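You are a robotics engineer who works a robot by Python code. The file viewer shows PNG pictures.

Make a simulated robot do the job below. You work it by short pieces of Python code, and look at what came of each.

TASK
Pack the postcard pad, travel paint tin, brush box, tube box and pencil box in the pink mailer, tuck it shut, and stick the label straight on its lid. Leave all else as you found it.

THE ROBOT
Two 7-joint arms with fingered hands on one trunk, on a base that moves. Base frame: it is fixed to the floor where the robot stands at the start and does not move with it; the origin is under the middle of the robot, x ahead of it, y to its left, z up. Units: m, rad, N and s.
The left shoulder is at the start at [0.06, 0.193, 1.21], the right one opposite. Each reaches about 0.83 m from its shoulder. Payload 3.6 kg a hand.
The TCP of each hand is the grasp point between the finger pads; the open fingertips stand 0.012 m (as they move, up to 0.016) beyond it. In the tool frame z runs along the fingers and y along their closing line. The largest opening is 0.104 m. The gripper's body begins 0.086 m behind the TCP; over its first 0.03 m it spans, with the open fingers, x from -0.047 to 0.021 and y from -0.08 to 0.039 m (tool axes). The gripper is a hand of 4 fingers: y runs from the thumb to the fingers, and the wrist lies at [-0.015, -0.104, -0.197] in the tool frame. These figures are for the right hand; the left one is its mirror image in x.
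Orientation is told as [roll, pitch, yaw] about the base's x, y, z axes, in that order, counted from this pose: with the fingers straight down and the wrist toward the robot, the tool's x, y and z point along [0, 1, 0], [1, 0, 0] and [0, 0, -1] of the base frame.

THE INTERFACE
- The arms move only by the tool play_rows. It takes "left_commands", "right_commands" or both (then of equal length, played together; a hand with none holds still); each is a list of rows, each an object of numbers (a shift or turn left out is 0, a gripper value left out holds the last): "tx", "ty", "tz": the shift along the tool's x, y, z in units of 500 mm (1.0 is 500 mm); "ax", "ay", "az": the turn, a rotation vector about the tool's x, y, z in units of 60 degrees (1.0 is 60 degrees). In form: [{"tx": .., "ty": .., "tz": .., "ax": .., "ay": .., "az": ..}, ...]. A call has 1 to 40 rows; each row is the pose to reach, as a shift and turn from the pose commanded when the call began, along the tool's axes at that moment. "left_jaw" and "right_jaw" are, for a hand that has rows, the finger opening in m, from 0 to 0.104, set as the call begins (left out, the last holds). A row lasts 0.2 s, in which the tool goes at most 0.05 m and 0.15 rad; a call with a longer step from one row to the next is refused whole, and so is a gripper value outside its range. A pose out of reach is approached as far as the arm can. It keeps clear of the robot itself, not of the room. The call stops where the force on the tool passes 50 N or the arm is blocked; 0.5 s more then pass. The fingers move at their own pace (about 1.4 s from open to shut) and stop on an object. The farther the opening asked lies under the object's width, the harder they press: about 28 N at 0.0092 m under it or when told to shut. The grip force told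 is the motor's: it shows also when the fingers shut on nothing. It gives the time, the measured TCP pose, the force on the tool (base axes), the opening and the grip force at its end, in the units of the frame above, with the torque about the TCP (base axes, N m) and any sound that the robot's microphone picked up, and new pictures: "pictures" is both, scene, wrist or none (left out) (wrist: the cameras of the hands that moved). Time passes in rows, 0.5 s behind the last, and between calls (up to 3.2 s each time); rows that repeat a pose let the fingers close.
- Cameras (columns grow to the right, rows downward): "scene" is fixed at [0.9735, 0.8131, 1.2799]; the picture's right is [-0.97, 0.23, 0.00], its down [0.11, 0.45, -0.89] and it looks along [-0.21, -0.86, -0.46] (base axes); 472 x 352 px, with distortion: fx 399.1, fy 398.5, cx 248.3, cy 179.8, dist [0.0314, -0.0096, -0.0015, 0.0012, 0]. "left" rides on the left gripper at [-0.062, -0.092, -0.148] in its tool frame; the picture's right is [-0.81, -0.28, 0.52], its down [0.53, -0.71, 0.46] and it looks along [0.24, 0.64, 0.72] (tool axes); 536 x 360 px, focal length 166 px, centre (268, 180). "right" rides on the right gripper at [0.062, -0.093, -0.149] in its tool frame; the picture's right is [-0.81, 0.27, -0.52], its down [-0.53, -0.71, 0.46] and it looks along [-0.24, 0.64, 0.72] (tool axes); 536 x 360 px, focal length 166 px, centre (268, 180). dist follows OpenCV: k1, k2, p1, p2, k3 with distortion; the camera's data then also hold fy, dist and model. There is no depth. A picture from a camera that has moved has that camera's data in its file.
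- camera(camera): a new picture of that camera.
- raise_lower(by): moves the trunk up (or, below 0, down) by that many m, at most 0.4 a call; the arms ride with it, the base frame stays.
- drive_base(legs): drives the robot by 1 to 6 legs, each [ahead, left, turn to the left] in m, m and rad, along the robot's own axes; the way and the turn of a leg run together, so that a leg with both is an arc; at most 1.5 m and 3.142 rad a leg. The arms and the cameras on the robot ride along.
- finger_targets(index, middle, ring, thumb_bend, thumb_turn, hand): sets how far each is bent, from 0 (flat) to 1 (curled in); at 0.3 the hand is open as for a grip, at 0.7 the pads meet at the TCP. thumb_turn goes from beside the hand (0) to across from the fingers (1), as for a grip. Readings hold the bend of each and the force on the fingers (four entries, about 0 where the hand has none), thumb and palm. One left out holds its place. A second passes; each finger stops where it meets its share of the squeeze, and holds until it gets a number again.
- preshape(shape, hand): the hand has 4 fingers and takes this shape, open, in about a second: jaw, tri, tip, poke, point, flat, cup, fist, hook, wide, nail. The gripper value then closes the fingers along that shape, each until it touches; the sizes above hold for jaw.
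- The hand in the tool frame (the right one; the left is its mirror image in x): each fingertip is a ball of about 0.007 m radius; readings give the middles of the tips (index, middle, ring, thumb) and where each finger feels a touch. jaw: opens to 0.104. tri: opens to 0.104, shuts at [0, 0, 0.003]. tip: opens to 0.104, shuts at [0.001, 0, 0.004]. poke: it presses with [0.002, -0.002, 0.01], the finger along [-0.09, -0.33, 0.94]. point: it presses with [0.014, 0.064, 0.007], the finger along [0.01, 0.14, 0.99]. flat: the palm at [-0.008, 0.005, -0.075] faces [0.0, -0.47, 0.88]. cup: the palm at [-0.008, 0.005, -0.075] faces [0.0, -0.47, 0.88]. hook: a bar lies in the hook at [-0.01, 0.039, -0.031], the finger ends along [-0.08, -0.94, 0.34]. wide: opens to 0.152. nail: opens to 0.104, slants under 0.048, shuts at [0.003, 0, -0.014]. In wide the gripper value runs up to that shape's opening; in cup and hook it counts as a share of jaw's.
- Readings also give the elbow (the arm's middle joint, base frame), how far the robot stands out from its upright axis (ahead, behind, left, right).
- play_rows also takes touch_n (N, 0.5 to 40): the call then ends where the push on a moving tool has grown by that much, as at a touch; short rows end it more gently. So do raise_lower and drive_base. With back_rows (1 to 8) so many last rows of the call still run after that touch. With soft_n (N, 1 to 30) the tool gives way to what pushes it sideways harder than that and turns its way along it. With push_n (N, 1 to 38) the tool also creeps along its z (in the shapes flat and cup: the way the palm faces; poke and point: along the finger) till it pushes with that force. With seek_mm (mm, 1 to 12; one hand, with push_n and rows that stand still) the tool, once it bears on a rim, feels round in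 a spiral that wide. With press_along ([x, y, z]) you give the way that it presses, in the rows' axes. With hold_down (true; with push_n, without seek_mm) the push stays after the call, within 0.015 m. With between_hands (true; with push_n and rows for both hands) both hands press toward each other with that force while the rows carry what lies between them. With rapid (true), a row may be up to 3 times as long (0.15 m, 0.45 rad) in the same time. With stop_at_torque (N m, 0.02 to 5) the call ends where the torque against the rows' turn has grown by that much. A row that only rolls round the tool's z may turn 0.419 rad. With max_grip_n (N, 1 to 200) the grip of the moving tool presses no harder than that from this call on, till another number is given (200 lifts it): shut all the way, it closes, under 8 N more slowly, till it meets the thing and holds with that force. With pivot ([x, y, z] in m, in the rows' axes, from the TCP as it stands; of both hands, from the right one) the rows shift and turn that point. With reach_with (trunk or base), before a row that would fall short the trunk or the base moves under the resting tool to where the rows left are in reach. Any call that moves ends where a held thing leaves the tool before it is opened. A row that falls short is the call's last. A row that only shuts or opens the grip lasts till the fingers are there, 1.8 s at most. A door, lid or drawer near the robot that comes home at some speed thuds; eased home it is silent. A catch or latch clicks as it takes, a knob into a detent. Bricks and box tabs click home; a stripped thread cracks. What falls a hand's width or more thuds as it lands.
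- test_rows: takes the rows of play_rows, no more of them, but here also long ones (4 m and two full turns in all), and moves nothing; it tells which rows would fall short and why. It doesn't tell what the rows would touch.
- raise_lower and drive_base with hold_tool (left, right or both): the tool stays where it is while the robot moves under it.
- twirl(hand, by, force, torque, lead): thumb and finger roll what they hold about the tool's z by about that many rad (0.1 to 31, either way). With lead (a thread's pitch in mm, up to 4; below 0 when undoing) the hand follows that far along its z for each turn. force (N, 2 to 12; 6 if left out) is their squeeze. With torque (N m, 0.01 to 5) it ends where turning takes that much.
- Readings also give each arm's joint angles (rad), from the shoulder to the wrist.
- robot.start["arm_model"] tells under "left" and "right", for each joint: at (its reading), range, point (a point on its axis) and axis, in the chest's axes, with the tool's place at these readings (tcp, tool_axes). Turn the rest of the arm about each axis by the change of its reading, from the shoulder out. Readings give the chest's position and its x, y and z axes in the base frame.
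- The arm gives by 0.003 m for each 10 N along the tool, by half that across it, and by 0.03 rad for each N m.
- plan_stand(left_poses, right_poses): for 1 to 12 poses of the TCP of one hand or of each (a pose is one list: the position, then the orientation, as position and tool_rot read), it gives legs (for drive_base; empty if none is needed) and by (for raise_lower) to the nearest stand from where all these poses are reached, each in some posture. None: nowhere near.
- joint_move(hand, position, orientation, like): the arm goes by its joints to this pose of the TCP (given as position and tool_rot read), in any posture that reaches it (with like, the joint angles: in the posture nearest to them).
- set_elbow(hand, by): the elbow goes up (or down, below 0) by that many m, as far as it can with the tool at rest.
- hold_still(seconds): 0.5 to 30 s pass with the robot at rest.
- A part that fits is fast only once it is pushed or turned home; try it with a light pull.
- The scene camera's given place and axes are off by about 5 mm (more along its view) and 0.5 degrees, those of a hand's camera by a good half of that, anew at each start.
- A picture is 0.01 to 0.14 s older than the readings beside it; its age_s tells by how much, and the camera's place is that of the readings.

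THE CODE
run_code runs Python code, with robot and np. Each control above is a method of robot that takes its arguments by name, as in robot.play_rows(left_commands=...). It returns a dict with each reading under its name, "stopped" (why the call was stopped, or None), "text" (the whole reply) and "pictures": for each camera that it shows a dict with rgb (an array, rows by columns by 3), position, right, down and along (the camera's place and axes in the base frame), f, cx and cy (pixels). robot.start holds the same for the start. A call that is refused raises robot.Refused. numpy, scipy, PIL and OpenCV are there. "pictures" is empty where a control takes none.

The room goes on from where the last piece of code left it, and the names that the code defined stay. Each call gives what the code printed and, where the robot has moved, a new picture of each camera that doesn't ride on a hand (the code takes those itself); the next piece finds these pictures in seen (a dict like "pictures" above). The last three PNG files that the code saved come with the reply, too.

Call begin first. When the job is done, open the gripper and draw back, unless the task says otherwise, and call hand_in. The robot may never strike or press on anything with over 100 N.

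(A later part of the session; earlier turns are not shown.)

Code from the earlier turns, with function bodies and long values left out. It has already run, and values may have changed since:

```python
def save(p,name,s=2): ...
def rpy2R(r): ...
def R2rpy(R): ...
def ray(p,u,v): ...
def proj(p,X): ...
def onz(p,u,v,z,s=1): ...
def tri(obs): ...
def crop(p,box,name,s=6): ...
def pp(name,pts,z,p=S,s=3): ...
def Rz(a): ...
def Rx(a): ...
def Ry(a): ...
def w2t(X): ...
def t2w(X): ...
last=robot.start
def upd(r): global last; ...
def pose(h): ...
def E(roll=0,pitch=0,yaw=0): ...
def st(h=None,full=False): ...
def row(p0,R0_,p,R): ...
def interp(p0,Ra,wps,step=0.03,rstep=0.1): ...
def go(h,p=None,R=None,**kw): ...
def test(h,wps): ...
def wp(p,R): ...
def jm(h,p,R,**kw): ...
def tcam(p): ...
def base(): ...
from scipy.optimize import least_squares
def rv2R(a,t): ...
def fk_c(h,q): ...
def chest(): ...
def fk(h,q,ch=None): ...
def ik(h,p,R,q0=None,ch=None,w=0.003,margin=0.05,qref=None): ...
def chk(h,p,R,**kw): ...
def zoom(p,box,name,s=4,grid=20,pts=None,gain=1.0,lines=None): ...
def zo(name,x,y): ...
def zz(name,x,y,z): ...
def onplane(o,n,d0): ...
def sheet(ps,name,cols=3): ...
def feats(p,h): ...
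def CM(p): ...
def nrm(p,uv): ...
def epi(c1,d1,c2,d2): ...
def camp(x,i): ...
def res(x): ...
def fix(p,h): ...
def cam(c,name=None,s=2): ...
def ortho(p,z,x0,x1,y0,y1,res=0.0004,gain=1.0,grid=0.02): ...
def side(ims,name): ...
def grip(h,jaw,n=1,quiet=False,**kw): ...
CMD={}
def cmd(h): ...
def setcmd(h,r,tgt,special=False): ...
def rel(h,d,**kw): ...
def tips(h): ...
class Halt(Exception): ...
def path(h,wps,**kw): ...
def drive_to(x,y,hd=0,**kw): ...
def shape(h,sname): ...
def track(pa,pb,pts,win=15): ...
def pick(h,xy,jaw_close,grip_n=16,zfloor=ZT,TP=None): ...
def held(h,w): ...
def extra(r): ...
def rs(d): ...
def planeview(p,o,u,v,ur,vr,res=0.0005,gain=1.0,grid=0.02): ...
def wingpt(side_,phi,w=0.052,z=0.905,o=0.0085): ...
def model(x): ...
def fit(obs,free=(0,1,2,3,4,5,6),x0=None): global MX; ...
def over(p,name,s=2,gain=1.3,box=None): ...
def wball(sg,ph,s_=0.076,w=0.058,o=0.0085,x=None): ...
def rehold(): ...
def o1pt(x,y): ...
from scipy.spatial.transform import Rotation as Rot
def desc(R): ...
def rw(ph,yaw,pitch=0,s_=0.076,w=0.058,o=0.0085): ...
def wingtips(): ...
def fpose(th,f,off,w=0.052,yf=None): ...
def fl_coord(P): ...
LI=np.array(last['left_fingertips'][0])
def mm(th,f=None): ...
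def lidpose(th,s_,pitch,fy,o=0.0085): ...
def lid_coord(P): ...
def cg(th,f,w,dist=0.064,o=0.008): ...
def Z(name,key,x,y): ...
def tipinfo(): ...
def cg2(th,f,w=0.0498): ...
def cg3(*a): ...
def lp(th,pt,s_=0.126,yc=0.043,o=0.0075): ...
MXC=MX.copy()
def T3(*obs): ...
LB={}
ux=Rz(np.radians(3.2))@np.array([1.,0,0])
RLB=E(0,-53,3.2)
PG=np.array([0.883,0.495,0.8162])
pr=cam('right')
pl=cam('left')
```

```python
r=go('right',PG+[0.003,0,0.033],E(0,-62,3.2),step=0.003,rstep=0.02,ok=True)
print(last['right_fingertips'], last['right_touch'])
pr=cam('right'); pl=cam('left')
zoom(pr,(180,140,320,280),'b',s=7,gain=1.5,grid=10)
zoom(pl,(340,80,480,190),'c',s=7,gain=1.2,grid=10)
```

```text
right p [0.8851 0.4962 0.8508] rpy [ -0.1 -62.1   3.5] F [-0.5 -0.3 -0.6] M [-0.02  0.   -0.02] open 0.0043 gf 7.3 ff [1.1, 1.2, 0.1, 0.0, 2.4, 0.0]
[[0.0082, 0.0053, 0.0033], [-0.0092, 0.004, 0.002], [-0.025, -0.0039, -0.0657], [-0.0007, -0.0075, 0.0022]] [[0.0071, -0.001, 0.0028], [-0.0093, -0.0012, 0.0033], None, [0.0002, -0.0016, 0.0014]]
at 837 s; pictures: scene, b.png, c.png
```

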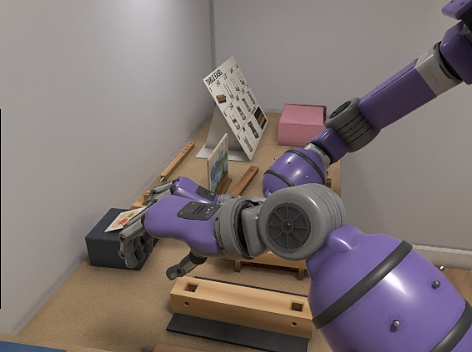

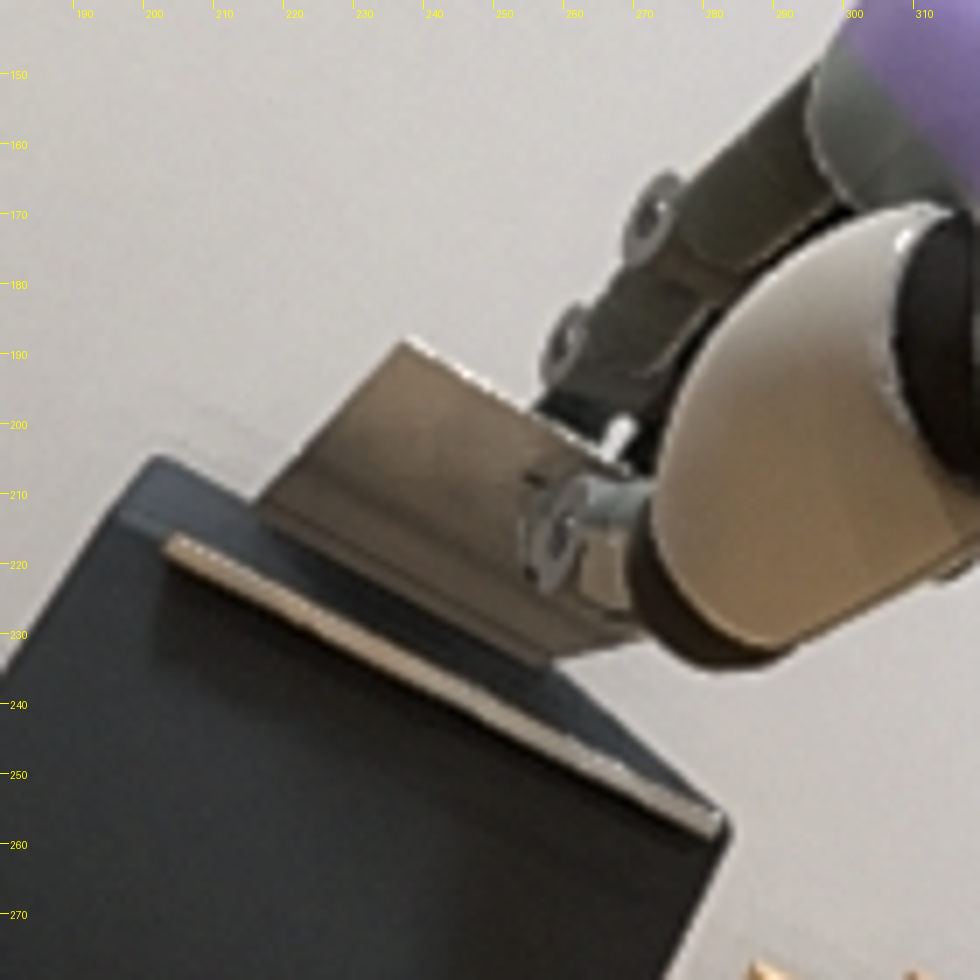

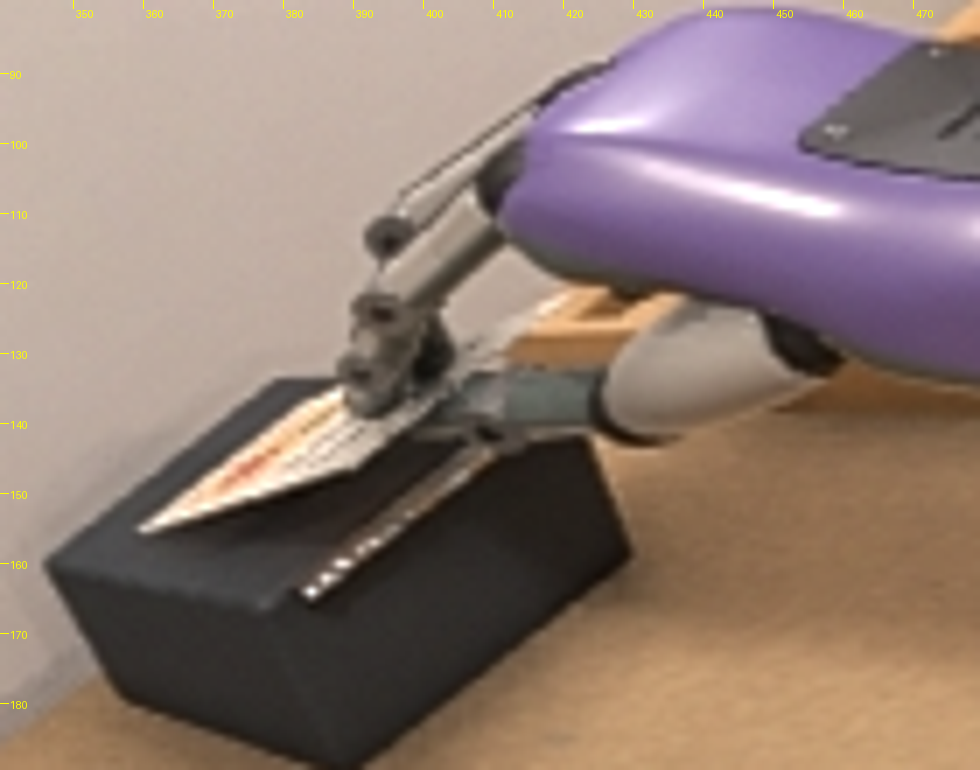

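```python
grip('right',0.0,n=5,max_grip_n=14)
print(last['right_touch'])
r=go('right',PG+[0.003,0,0.065],E(0,-66,3.2),step=0.004,rstep=0.02,ok=True)
print(last['right_fingertips'], last['right_touch'])
pr=cam('right'); pl=cam('left')
zoom(pr,(180,140,320,280),'b',s=7,gain=1.5,grid=10)
zoom(pl,(330,70,470,180),'c',s=7,gain=1.2,grid=10)
```

```text
right p [0.8852 0.4964 0.851 ] rpy [ -0.2 -62.1   3.5] F [-0.1  0.4 -0.6] M [ 0.    0.   -0.02] open 0.0011 gf 14.3 ff [4.9, 5.1, 0.0, 0.1, 9.9, 0.0]
   tips [[0.0085, 0.0037, 0.0026], [-0.009, 0.0041, 0.0023], [-0.025, -0.0039, -0.0657], [0.0, -0.0059, 0.0014]]
[[0.009, -0.0006, 0.003], [-0.0087, -0.0009, 0.0039], None, [-0.0002, -0.0018, 0.0018]]
right p [0.8877 0.4946 0.8811] rpy [ -0.3 -65.9   3.8] F [0.  0.2 0.2] M [ 0.   -0.03  0.01] open 0.001 gf 14.0 ff [4.9, 5.3, 0.0, 0.0, 10.2, 0.0]
[[0.0085, 0.0037, 0.0026], [-0.0087, 0.0027, 0.0029], [-0.025, -0.0039, -0.0657], [0.0, -0.0059, 0.0014]] [[0.0078, -0.001, 0.0029], [-0.0093, -0.0018, 0.0026], None, [0.0, -0.0025, 0.0027]]
at 840 s; pictures: scene, b.png, c.png
```

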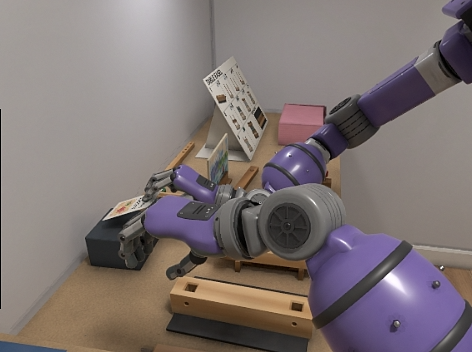

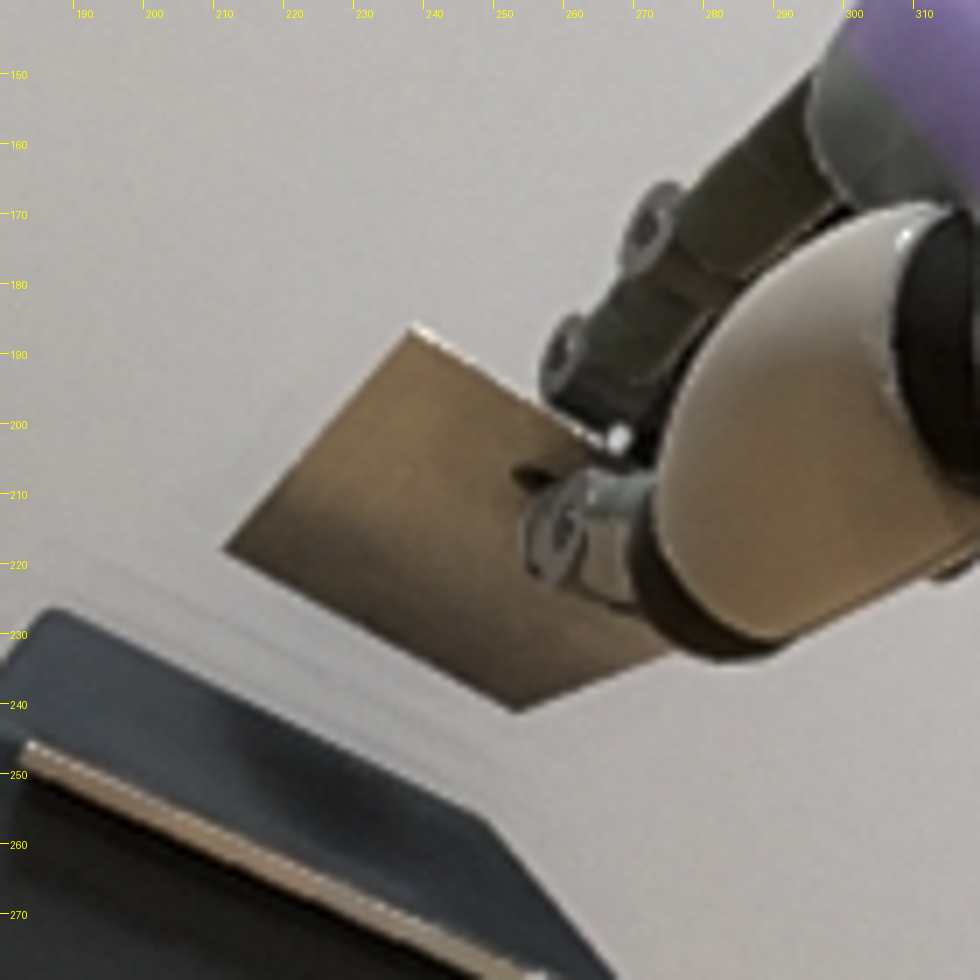

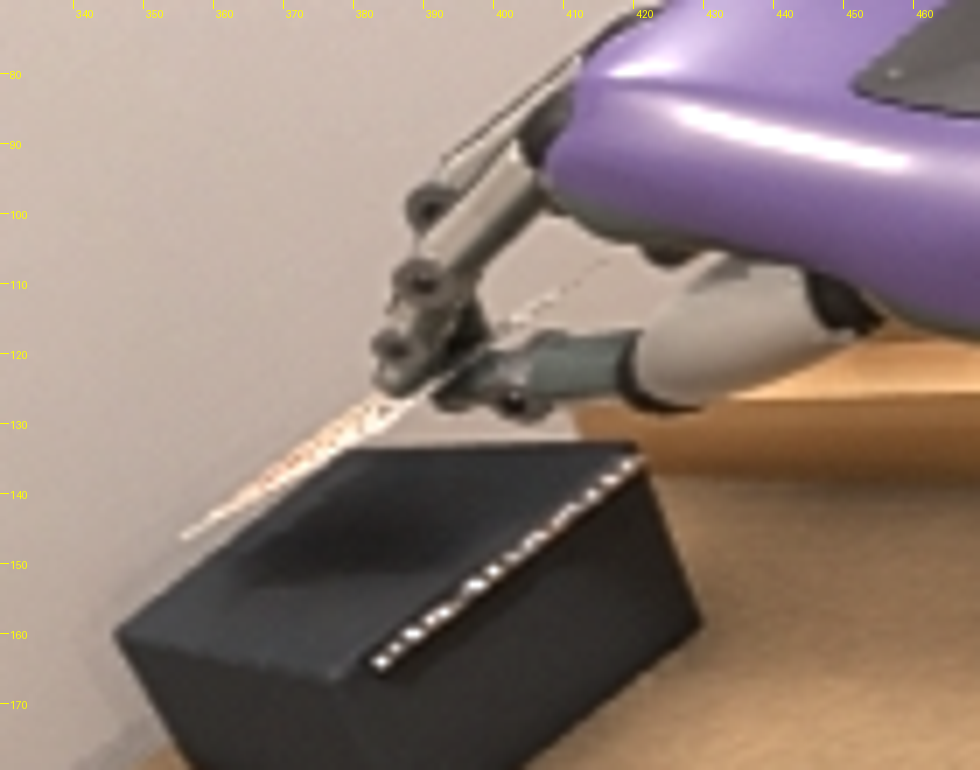

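```python
prA,plA=pr,pl; pA=pose('right')
path('right',[([0.86,0.49,0.93],E(0,-66,3.2)),([0.74,0.50,0.95],E(0,-60,3.2))],step=0.015)
print(last['right_fingertips'], last['right_touch'])
go('left',[0.76,0.72,1.0],E(0,-15,-35))
st('right',True)
pr=cam('right'); pl=cam('left','l')
zoom(pr,(190,170,310,260),'b',s=8,gain=1.5,grid=10)
```

```text
right p [0.7392 0.501  0.95  ] rpy [ -0.2 -60.3   3.1] F [ 1.1 -0.4 -0.5] M [-0.02  0.01 -0.02] open 0.001 gf 14.3 ff [4.9, 5.3, 0.0, 0.0, 10.3, 0.0]
[[0.0085, 0.0037, 0.0026], [-0.0087, 0.0027, 0.0029], [-0.025, -0.0039, -0.0657], [0.0, -0.0059, 0.0014]] [[0.0081, -0.0011, 0.0029], [-0.0091, -0.0024, 0.0024], None, [-0.0004, -0.0027, 0.0023]]
left p [0.7614 0.7199 0.998 ] rpy [  0.1 -14.7 -35.3] F [-0.9  0.   0. ] M [ 0.01 -0.04 -0.02] open 0.0306 gf 0.1 ff [0.0, 0.0, 0.1, 0.0, 0.0, 0.1]
right p [0.7394 0.5012 0.9497] rpy [  0.  -60.4   3. ] F [ 0.1 -1.2 -0.4] M [ 0.    0.   -0.03] open 0.001 gf 14.4 ff [4.9, 5.2, 0.0, 0.0, 10.2, 0.1]
   q [1.105, 0.721, -1.47, 2.063, -0.986, -1.326, 1.726] elbow [0.44  0.202 1.014] tips [[0.0085, 0.0037, 0.0026], [-0.0087, 0.0027, 0.0029], [-0.025, -0.0039, -0.0657], [0.0, -0.0059, 0.0014]] bend [0.71, 0.71, 1.0, 0.69, 1.0]
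base [0.2125 0.5786] -0.02259363159923416 trunk [-0.439, 0.098] chest [0.2611 0.5781 1.2153] out [0.603, 0.26, 0.458, 0.441]
at 845 s; pictures: scene, l.png, b.png
```

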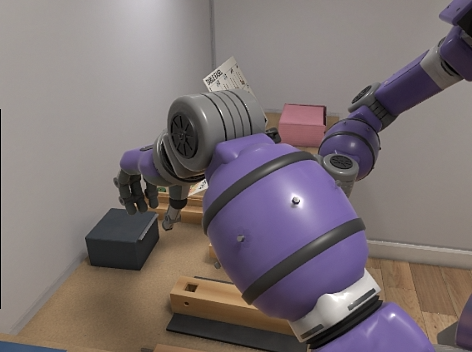

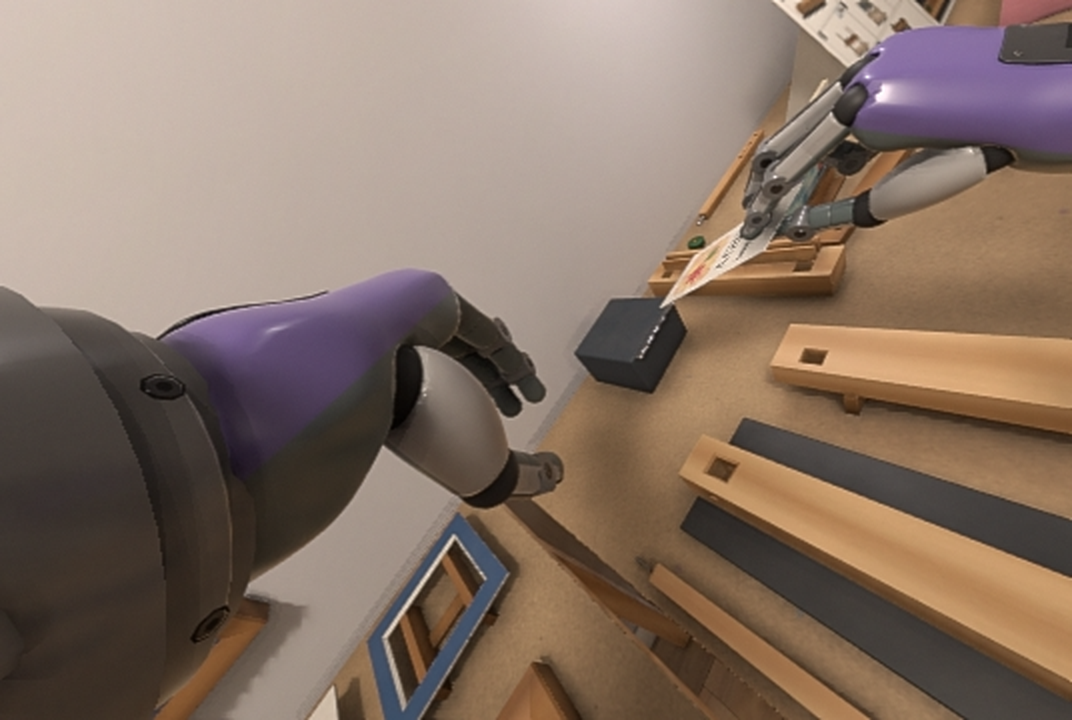

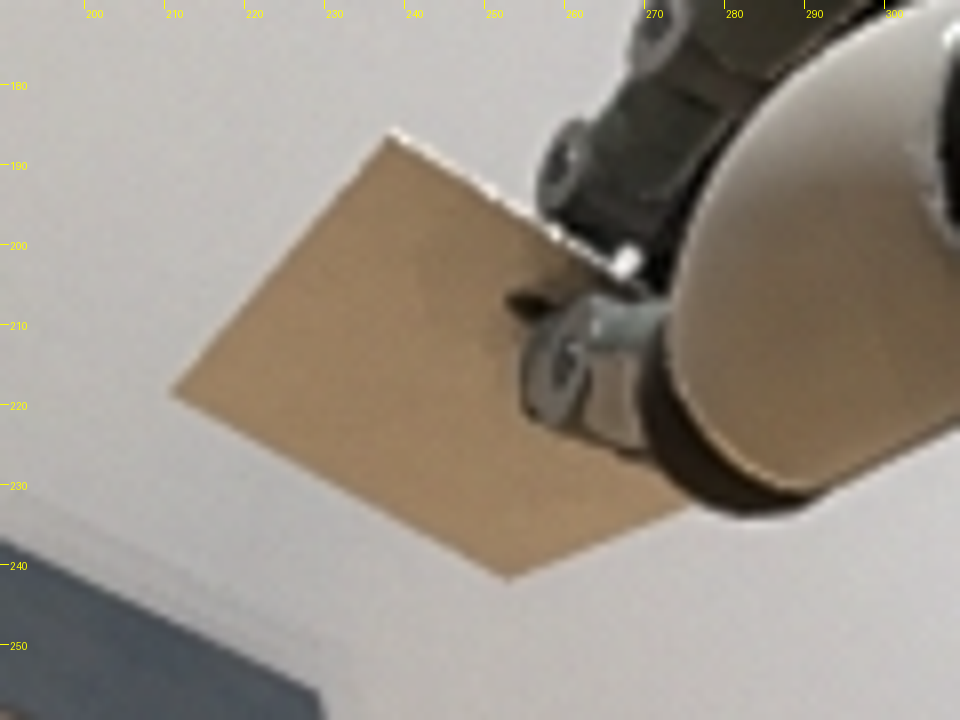

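```python
LW,LLn=0.0785,0.116
def lab_tool(v):
    Rl=Rot.from_rotvec(v[3:]).as_matrix(); o=v[:3]
    P={'NL':[LW/2,0,0],'NR':[-LW/2,0,0],'FL':[LW/2,0,LLn],'FR':[-LW/2,0,LLn],'C':[0,0,LLn/2],'F':[0,0,LLn],'N':[0,0,0]}
    return {k:o+Rl@np.array(a) for k,a in P.items()},Rl
def labfit(obs,v0=np.array([0,-0.002,-0.014,0,0,0.])):
    def f(v):
        K,Rl=lab_tool(v); out=[]
        for (k,p,u,vv,s),(hp,hR) in obs: out+=list(proj(p,hp+hR@K[k])[0]-((np.array([u,vv])+.5)/s-.5))
        out.append(((np.array([0,-0.0018,0.0026])-v[:3])@Rl[:,1])/0.002)
        return out
    r=least_squares(f,v0); print('label in tool: o',r.x[:3].round(4),'rot deg',np.degrees(r.x[3:]).round(1),'res',np.round(r.fun,1)); return r.x
hp=pose('right')
LV=labfit([(Z('b','NL',389,133),hp),(Z('b','FL',168,394),hp),(Z('b','FR',508,582),hp),(('FL',pl,660,308,2),hp),(('FL',plA,330*7+180,70*7+540,7),pA),(('NR',plA,330*7+610,70*7+258,7),pA)])
go('left',[0.72,0.76,0.98],E(0,-28,-12))
go('right',[0.70,0.42,0.97],E(0,-60,1.3),step=0.015)
st('right',True); st('left',True)
```

```text
label in tool: o [-0.0004 -0.0026 -0.0144] rot deg [-1.5 -1.2  1.9] res [-0.5  0.1 -0.6 -0.   0.5  0.7 -1.3  0.5 -0.7 -0.1  0.9 -1.7  0.2]
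left p [0.7202 0.7616 0.9799] rpy [ -0.3 -28.1 -11.8] F [-0.2 -0.1  0.4] M [-0.02  0.    0.03] open 0.0306 gf 0.2 ff [0.0, 0.0, 0.0, 0.0, 0.1, 0.0]
right p [0.7007 0.4206 0.971 ] rpy [ -0.3 -60.    1.6] F [0.1 0.5 0.2] M [-0.04 -0.03  0.02] open 0.0 gf 13.6 ff [4.7, 5.3, 0.1, 0.0, 9.9, 0.1]
right p [0.7007 0.4206 0.971 ] rpy [ -0.3 -60.    1.6] F [0.1 0.5 0.2] M [-0.04 -0.03  0.02] open 0.0 gf 13.6 ff [4.7, 5.3, 0.1, 0.0, 9.9, 0.1]
   q [1.045, 1.016, -1.457, 2.276, -1.019, -1.326, 1.805] elbow [0.39  0.135 1.055] tips [[0.0082, 0.0042, 0.0028], [-0.0087, 0.0027, 0.0029], [-0.025, -0.0039, -0.0657], [0.0, -0.0059, 0.0014]] bend [0.71, 0.71, 1.0, 0.69, 1.0]
base [0.2125 0.5786] -0.02259363159923416 trunk [-0.439, 0.098] chest [0.2593 0.5789 1.2176] out [0.547, 0.26, 0.456, 0.507]
left p [0.7202 0.7597 0.9801] rpy [ -0.2 -27.9 -11.9] F [ 0.5 -1.  -0.1] M [0.01 0.03 0.  ] open 0.0306 gf 0.0 ff [0.1, 0.0, 0.0, 0.1, 0.0, 0.1]
   q [0.55, 0.667, -0.195, 2.344, 0.346, -1.115, 0.459] elbow [0.334 0.961 0.967] tips [[-0.0055, 0.022, 0.0034], [0.0111, 0.0221, 0.0039], [0.0279, 0.0221, -0.0006], [-0.0001, -0.0234, 0.0024]] bend [0.59, 0.58, 0.58, 0.58, 1.0]
base [0.2125 0.5786] -0.02259363159923416 trunk [-0.439, 0.098] chest [0.2593 0.5789 1.2176] out [0.547, 0.26, 0.456, 0.507]
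at 848 s; pictures: scene
```

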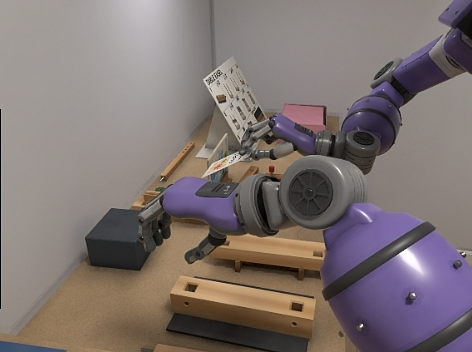

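```python
drive_to(0.11,0.50,0)
drive_to(0.11,0.035,0)
print(last['right_touch'])
pr=cam('right','r'); pl=cam('left','l')
```

```text
left p [0.6169 0.6794 0.9804] rpy [ -0.1 -28.1 -12.1] F [-0.   0.1  0.5] M [-0.01 -0.02  0.04] open 0.0306 gf 0.1 ff [0.0, 0.1, 0.0, 0.0, 0.0, 0.1]
   q [0.548, 0.667, -0.195, 2.344, 0.346, -1.115, 0.459] elbow [0.231 0.883 0.965] tips [[-0.0055, 0.022, 0.0034], [0.0111, 0.0221, 0.0039], [0.0279, 0.0221, -0.0006], [-0.0001, -0.0234, 0.0024]] bend [0.59, 0.58, 0.58, 0.58, 1.0]
right p [0.5977 0.3403 0.97  ] rpy [ -0.3 -60.    1.5] F [0.3 0.7 0.7] M [-0.02  0.   -0.01] open 0.0 gf 14.4 ff [4.6, 5.3, 0.1, 0.0, 10.0, 0.1]
   q [1.045, 1.016, -1.457, 2.274, -1.019, -1.326, 1.805] elbow [0.286 0.059 1.056] tips [[0.0082, 0.0042, 0.0028], [-0.0087, 0.0027, 0.0029], [-0.025, -0.0039, -0.0657], [0.0, -0.0059, 0.0014]] bend [0.71, 0.71, 1.0, 0.69, 1.0]
base [0.1154 0.5013] -0.25177674965156366 trunk [-0.439, 0.097] chest [0.1563 0.4984 1.2162] out [0.546, 0.26, 0.456, 0.507]
left p [0.6129 0.2168 0.9792] rpy [ -0.1 -28.  -11.8] F [ 0.1  0.8 -0.2] M [ 0.03  0.01 -0.01] open 0.0306 gf 0.0 ff [0.1, 0.0, 0.0, 0.1, 0.1, 0.0]
   q [0.548, 0.667, -0.195, 2.344, 0.346, -1.115, 0.459] elbow [0.23  0.418 0.965] tips [[-0.0055, 0.022, 0.0034], [0.0111, 0.0221, 0.0039], [0.0279, 0.0221, -0.0006], [-0.0001, -0.0234, 0.0024]] bend [0.59, 0.58, 0.58, 0.58, 1.0]
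right p [ 0.5944 -0.1233  0.9704] rpy [ -0.5 -60.    1.8] F [ 0.7 -0.3 -0.2] M [ 0.04  0.02 -0.03] open 0.0001 gf 13.9 ff [4.8, 5.2, 0.1, 0.0, 10.1, 0.0]
   q [1.045, 1.016, -1.457, 2.274, -1.019, -1.326, 1.805] elbow [ 0.282 -0.408  1.053] tips [[0.0076, 0.0033, 0.003], [-0.0087, 0.0027, 0.0029], [-0.025, -0.0039, -0.0657], [0.0, -0.0059, 0.0014]] bend [0.71, 0.71, 1.0, 0.69, 1.0]
base [0.1103 0.0371] 0.20658948645309533 trunk [-0.439, 0.097] chest [0.1532 0.0343 1.2177] out [0.547, 0.26, 0.456, 0.506]
[[0.0079, -0.0012, 0.0031], [-0.008, -0.0019, 0.0022], None, [-0.0004, -0.0028, 0.0022]]
at 855 s; pictures: scene, r.png, l.png
```

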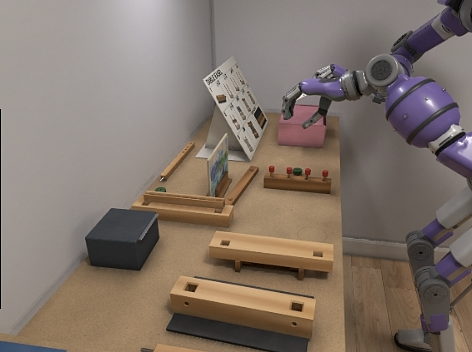

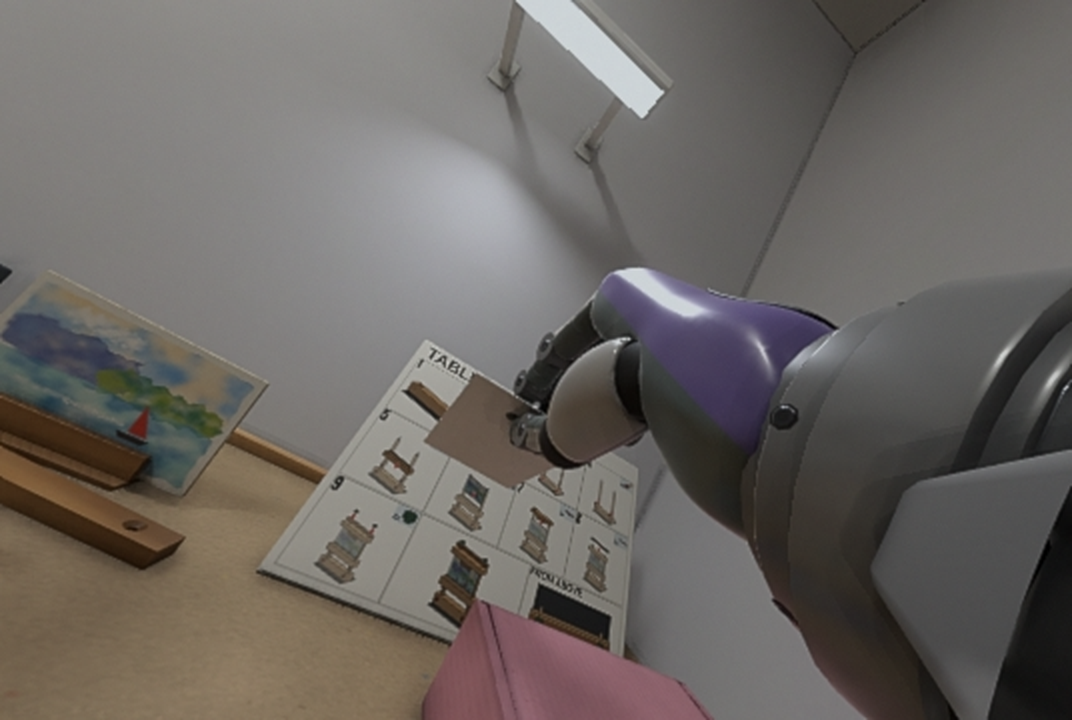

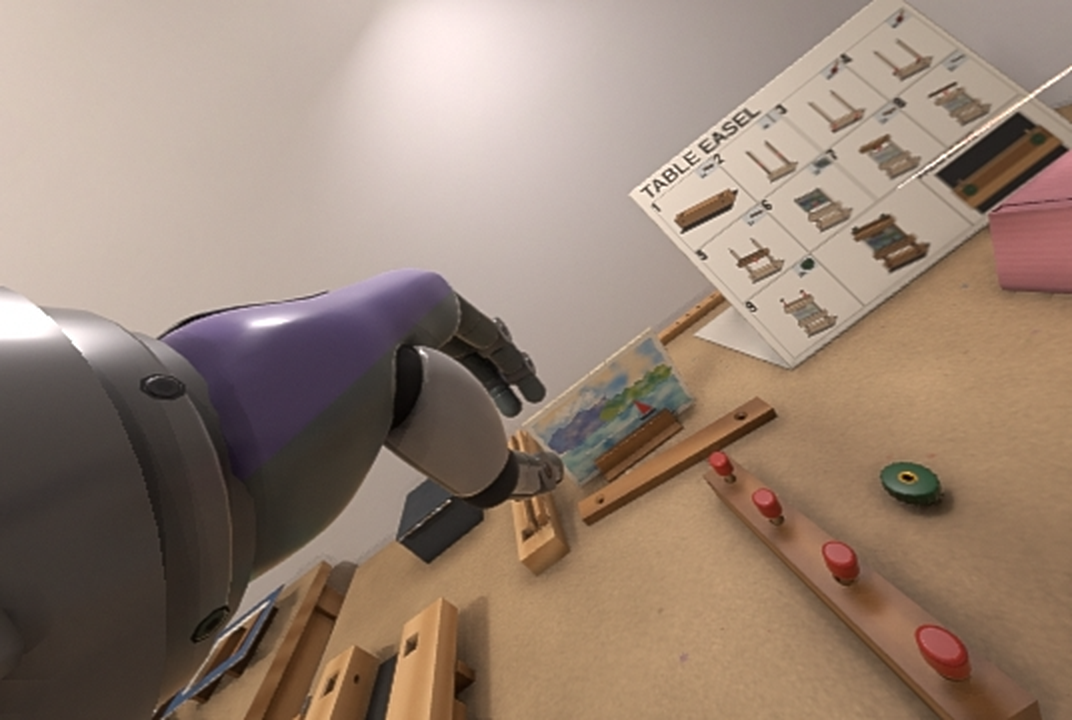

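```python
for pt in (-60,-66): chk('right',[0.59,-0.325,0.85],E(0,pt,1))
for yw,pt in ((-60,-12),(-50,-12),(-50,-18),(-70,-15)):
    R=E(0,pt,yw); chk('left',np.array([0.675,-0.318,0.832])-R@LI,R)
print(robot.start['arm_model']['left']['range'])
R=E(0,-14,-55); p=np.array([0.675,-0.318,0.832])-R@LI
test('left',[([0.62,0.0,0.96],E(0,-20,-40)),(p+[0,0,0.05],R),(p,R)]);
```

```text
right [ 0.59  -0.325  0.85 ] [  0. -60.   1.] q [ 0.96  1.24 -1.6   1.69 -1.4  -1.23  2.67] err 0.000 0.001 elbow [ 0.237 -0.443  1.097]
right [ 0.59  -0.325  0.85 ] [  0. -66.   1.] q [ 0.95  1.17 -1.62  1.59 -1.47 -1.35  2.72] err 0.000 0.001 elbow [ 0.244 -0.434  1.081]
left [ 0.657 -0.257  0.819] [  0. -12. -60.] q [ 1.47 -0.35 -1.42  0.6   1.12 -0.48 -0.15] err 0.004 0.012 elbow [0.417 0.093 1.07 ]
left [ 0.647 -0.261  0.819] [  0. -12. -50.] q [ 1.38 -0.35 -1.32  0.72  0.6  -0.59  0.32] err 0.001 0.003 elbow [0.406 0.093 1.051]
left [ 0.648 -0.263  0.813] [  0. -18. -50.] q [ 1.21 -0.35 -1.06  0.78  0.37 -0.53  0.18] err 0.000 0.001 elbow [0.382 0.096 1.018]
left [ 0.668 -0.256  0.816] [  0. -15. -70.] q [ 1.49 -0.35 -1.44  0.48  1.68 -0.45 -0.77] err 0.011 0.036 elbow [0.42  0.093 1.074]
[[-1.15192, 2.96706], [-0.40143, 2.56563], [-2.56563, 2.56563], [0.03491, 2.51327], [-2.86234, 2.86234], [-2.00713, 2.00713], [-3.00197, 3.00197]]
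left hand would fall short: row 6, 7, 8 (row 6: the arm would meet the other arm; short by 0.017 m and 0.017 rad; the last pose is in reach with the trunk moved by -0.1 m; with reach_with the robot looks for a place from which the rows are in reach)
left fingertips at the last pose, as now bent (base frame): [[0.484, -0.529, 0.819], [0.501, -0.526, 0.819], [0.517, -0.523, 0.823], [0.482, -0.485, 0.809]]
at 855 s; pictures: scene
```

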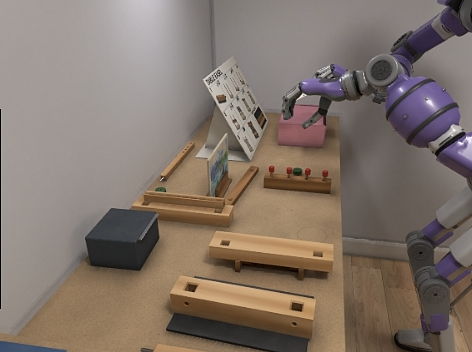

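```python
go('right',[0.62,-0.14,0.965],E(0,-60,8),step=0.015)
r=upd(robot.set_elbow(hand='right',by=-0.12)); extra(r); CMD.clear(); st('right',True)
drive_to(base()[0][0],base()[0][1],-17)
print(last['right_touch'])
for pt in (-60,-66): chk('right',[0.59,-0.325,0.85],E(0,pt,1))
for yw,pt in ((-60,-12),(-70,-12),(-80,-12)):
    R=E(0,pt,yw); chk('left',np.array([0.675,-0.318,0.832])-R@LI,R)
```

```text
right p [ 0.6192 -0.138   0.965 ] rpy [  0.5 -60.    7.7] F [ 0.3  0.5 -0.4] M [ 0.01 -0.04  0.02] open 0.0001 gf 14.0 ff [4.7, 5.2, 0.0, 0.0, 10.0, 0.1]
right p [ 0.619  -0.1379  0.965 ] rpy [  0.5 -60.    7.7] F [ 0.1 -0.8 -0.2] M [-0.   -0.01  0.01] open 0.0 gf 14.3 ff [5.2, 5.0, 0.0, 0.1, 10.1, 0.1]
   q [0.291, 0.702, -0.4, 2.176, -1.03, -0.522, 1.538] elbow [ 0.163 -0.351  0.96 ] tips [[0.0076, 0.0033, 0.003], [-0.0094, 0.0027, 0.0028], [-0.025, -0.0039, -0.0657], [0.0, -0.0059, 0.0014]] bend [0.71, 0.71, 1.0, 0.69, 1.0]
base [0.1103 0.0368] 0.20658948645309533 trunk [-0.439, 0.097] chest [0.1529 0.0343 1.2169] out [0.547, 0.26, 0.456, 0.462]
left p [0.6457 0.0603 0.9794] rpy [ -0.2 -27.9 -28.8] F [-0.1  0.2  0.4] M [ 0.02  0.02 -0.02] open 0.0306 gf 0.1 ff [0.0, 0.0, 0.1, 0.1, 0.0, 0.1]
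   q [0.548, 0.667, -0.195, 2.342, 0.346, -1.115, 0.459] elbow [0.338 0.362 0.964] tips [[-0.0055, 0.022, 0.0034], [0.0111, 0.0221, 0.0039], [0.0279, 0.0221, -0.0006], [-0.0001, -0.0234, 0.0024]] bend [0.59, 0.58, 0.58, 0.58, 1.0]
right p [ 0.5461 -0.282   0.9636] rpy [  0.5 -60.   -9.5] F [-0.1  0.4 -0.7] M [ 0.03 -0.01  0.01] open 0.0 gf 14.4 ff [5.1, 4.8, 0.1, 0.0, 10.0, 0.0]
   q [0.291, 0.703, -0.401, 2.176, -1.031, -0.524, 1.541] elbow [ 0.048 -0.351  0.962] tips [[0.0078, 0.0032, 0.003], [-0.0094, 0.0027, 0.0028], [-0.025, -0.0039, -0.0657], [0.0, -0.0069, 0.0023]] bend [0.71, 0.71, 1.0, 0.69, 1.0]
base [0.1117 0.0362] -17.21132748552393 trunk [-0.439, 0.097] chest [0.1514 0.0214 1.217 ] out [0.547, 0.26, 0.456, 0.462]
[[0.008, -0.0014, 0.0028], [-0.0089, -0.0024, 0.0033], None, [-0.0005, -0.002, 0.0017]]
right [ 0.59  -0.325  0.85 ] [  0. -60.   1.] q [ 0.69  0.85 -0.91  1.56 -1.84 -0.62  2.68] err 0.000 0.001 elbow [ 0.12  -0.4    0.998]
right [ 0.59  -0.325  0.85 ] [  0. -66.   1.] q [ 0.73  0.82 -0.99  1.47 -1.94 -0.78  2.79] err 0.000 0.001 elbow [ 0.13  -0.394  0.993]
left [ 0.657 -0.257  0.819] [  0. -12. -60.] q [ 1.11 -0.07 -0.67  1.11  0.48 -0.85 -0.16] err 0.000 0.001 elbow [0.416 0.099 0.982]
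left [ 0.668 -0.255  0.819] [  0. -12. -70.] q [ 1.17 -0.1  -0.57  0.96  0.71 -0.87 -0.54] err 0.000 0.001 elbow [0.428 0.09  0.997]
left [ 0.679 -0.255  0.819] [  0. -12. -80.] q [ 1.27 -0.18 -0.38  0.7   0.83 -0.95 -0.94] err 0.000 0.002 elbow [0.441 0.065 1.026]
at 859 s; pictures: scene
```

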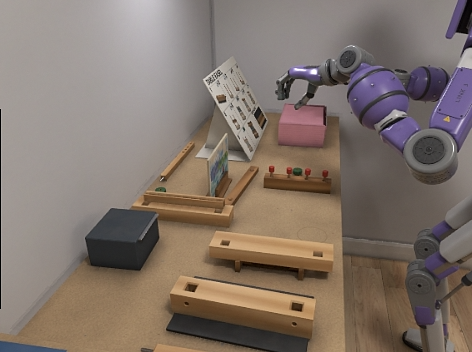

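```python
MX=MXC.copy()
def labpose(beta,dz=0.0,ds=0.0,dy=0.0,dyaw=0.0):
    K,Rl=lab_tool(LV); m=model(MX)
    F=m['B'](-0.0192+ds,dy,ZLID+dz); R=E(0,-(90-beta),MX[2]+dyaw)@Rl.T
    return F-R@K['F'],R
ZLID=0.8245
p,R=labpose(27,0.025); print(p,desc(R))
test('right',[(p+[0,0,0.04],R),(p,R),(p-[0,0,0.055],R)])
path('right',[(p+[0,0,0.04],R),(p,R)],step=0.012,rstep=0.05)
st('right',True)
shape('left','point'); CMD.clear(); LI=np.array(last['left_fingertips'][0])
RLP=E(0,-12,-68)
path('left',[([0.65,-0.05,0.97],E(0,-20,-55)),(np.array([0.68,-0.24,0.93])-RLP@LI,RLP)])
pr=cam('right','r'); pl=cam('left','l')
```

```text
[ 0.5998 -0.3258  0.8976] [ -2.4 -61.5   5.3]
every row is in reach
right fingertips at the last pose, as now bent (base frame): [[0.417, -0.54, 0.845], [0.411, -0.555, 0.845], [0.346, -0.547, 0.872], [0.409, -0.545, 0.837]]
right p [ 0.6008 -0.3274  0.8976] rpy [ -2.8 -61.3   5.4] F [0.9 0.3 0.6] M [-0.02 -0.02 -0.02] open 0.0 gf 14.1 ff [5.2, 4.8, 0.0, 0.0, 10.1, 0.1]
right p [ 0.6008 -0.3274  0.8976] rpy [ -2.8 -61.3   5.4] F [0.9 0.3 0.6] M [-0.02 -0.02 -0.02] open 0.0 gf 14.1 ff [5.2, 4.8, 0.0, 0.0, 10.1, 0.1]
   q [0.4, 0.227, 0.091, 1.67, -1.185, 0.421, 1.442] elbow [ 0.11  -0.243  0.903] tips [[0.0078, 0.0032, 0.003], [-0.0094, 0.0027, 0.0028], [-0.025, -0.0039, -0.0657], [0.0, -0.0069, 0.0023]] bend [0.71, 0.71, 1.0, 0.69, 1.0]
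base [0.1117 0.0362] -17.21132748552393 trunk [-0.439, 0.097] chest [0.1514 0.0213 1.217 ] out [0.593, 0.26, 0.456, 0.355]
point 0.0002 [[-0.0132, 0.0627, 0.0002], [0.0096, -0.007, -0.0581], [0.0258, -0.0102, -0.0623], [-0.0168, 0.0314, -0.0263]] [0.28, 1.0, 1.0, 0.99, 0.87]
left p [ 0.6665 -0.1801  0.92  ] rpy [ -0.2 -12.  -67.9] F [ 0.2 -0.5  0.1] M [ 0.    0.02 -0.02] open 0.0002 gf 0.0 ff [0.0, 0.0, 0.0, 0.0, 0.0, 0.0]
at 867 s; pictures: scene, r.png, l.png
```

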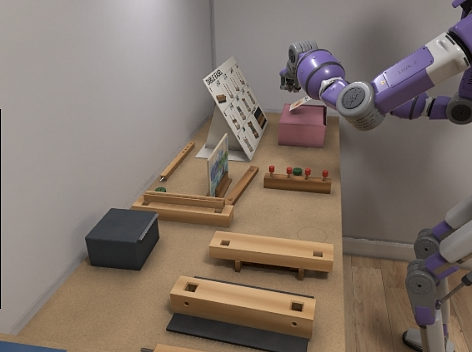

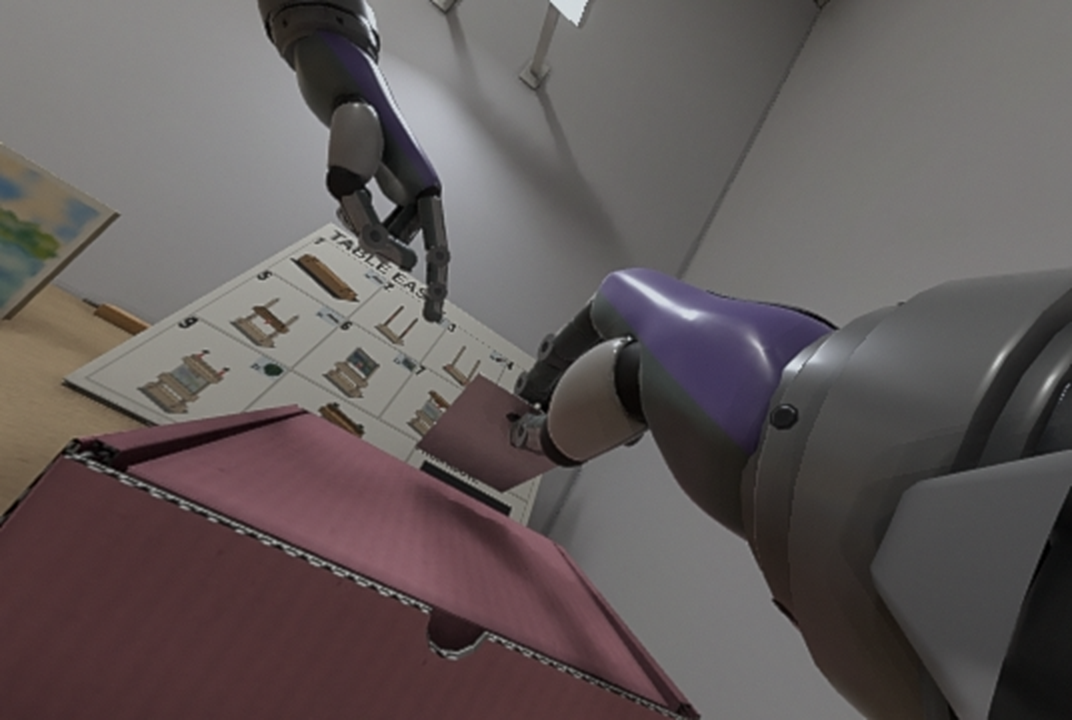

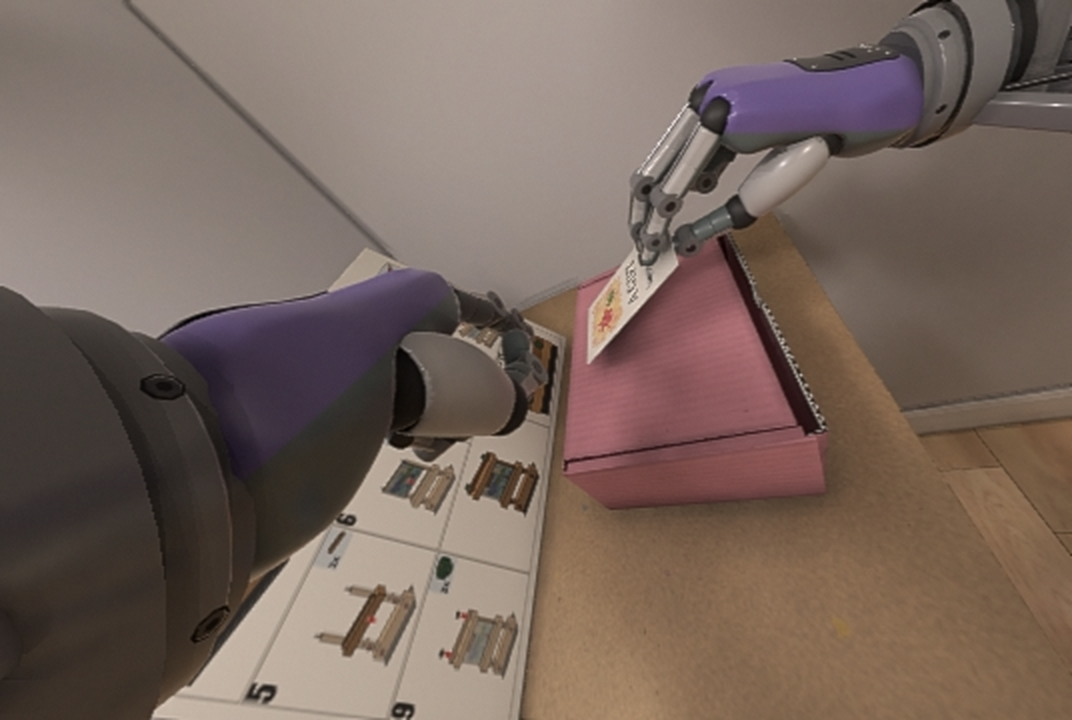

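```python
zoom(pl,(270,105,430,265),'a',s=6,gain=1.3,grid=10)
zoom(pr,(20,175,360,360),'b',s=3,gain=1.8,grid=20)
zoom(pr,(195,175,305,290),'c',s=8,gain=1.8,grid=10)
```

```text
at 867 s; pictures: a.png, b.png, c.png
```

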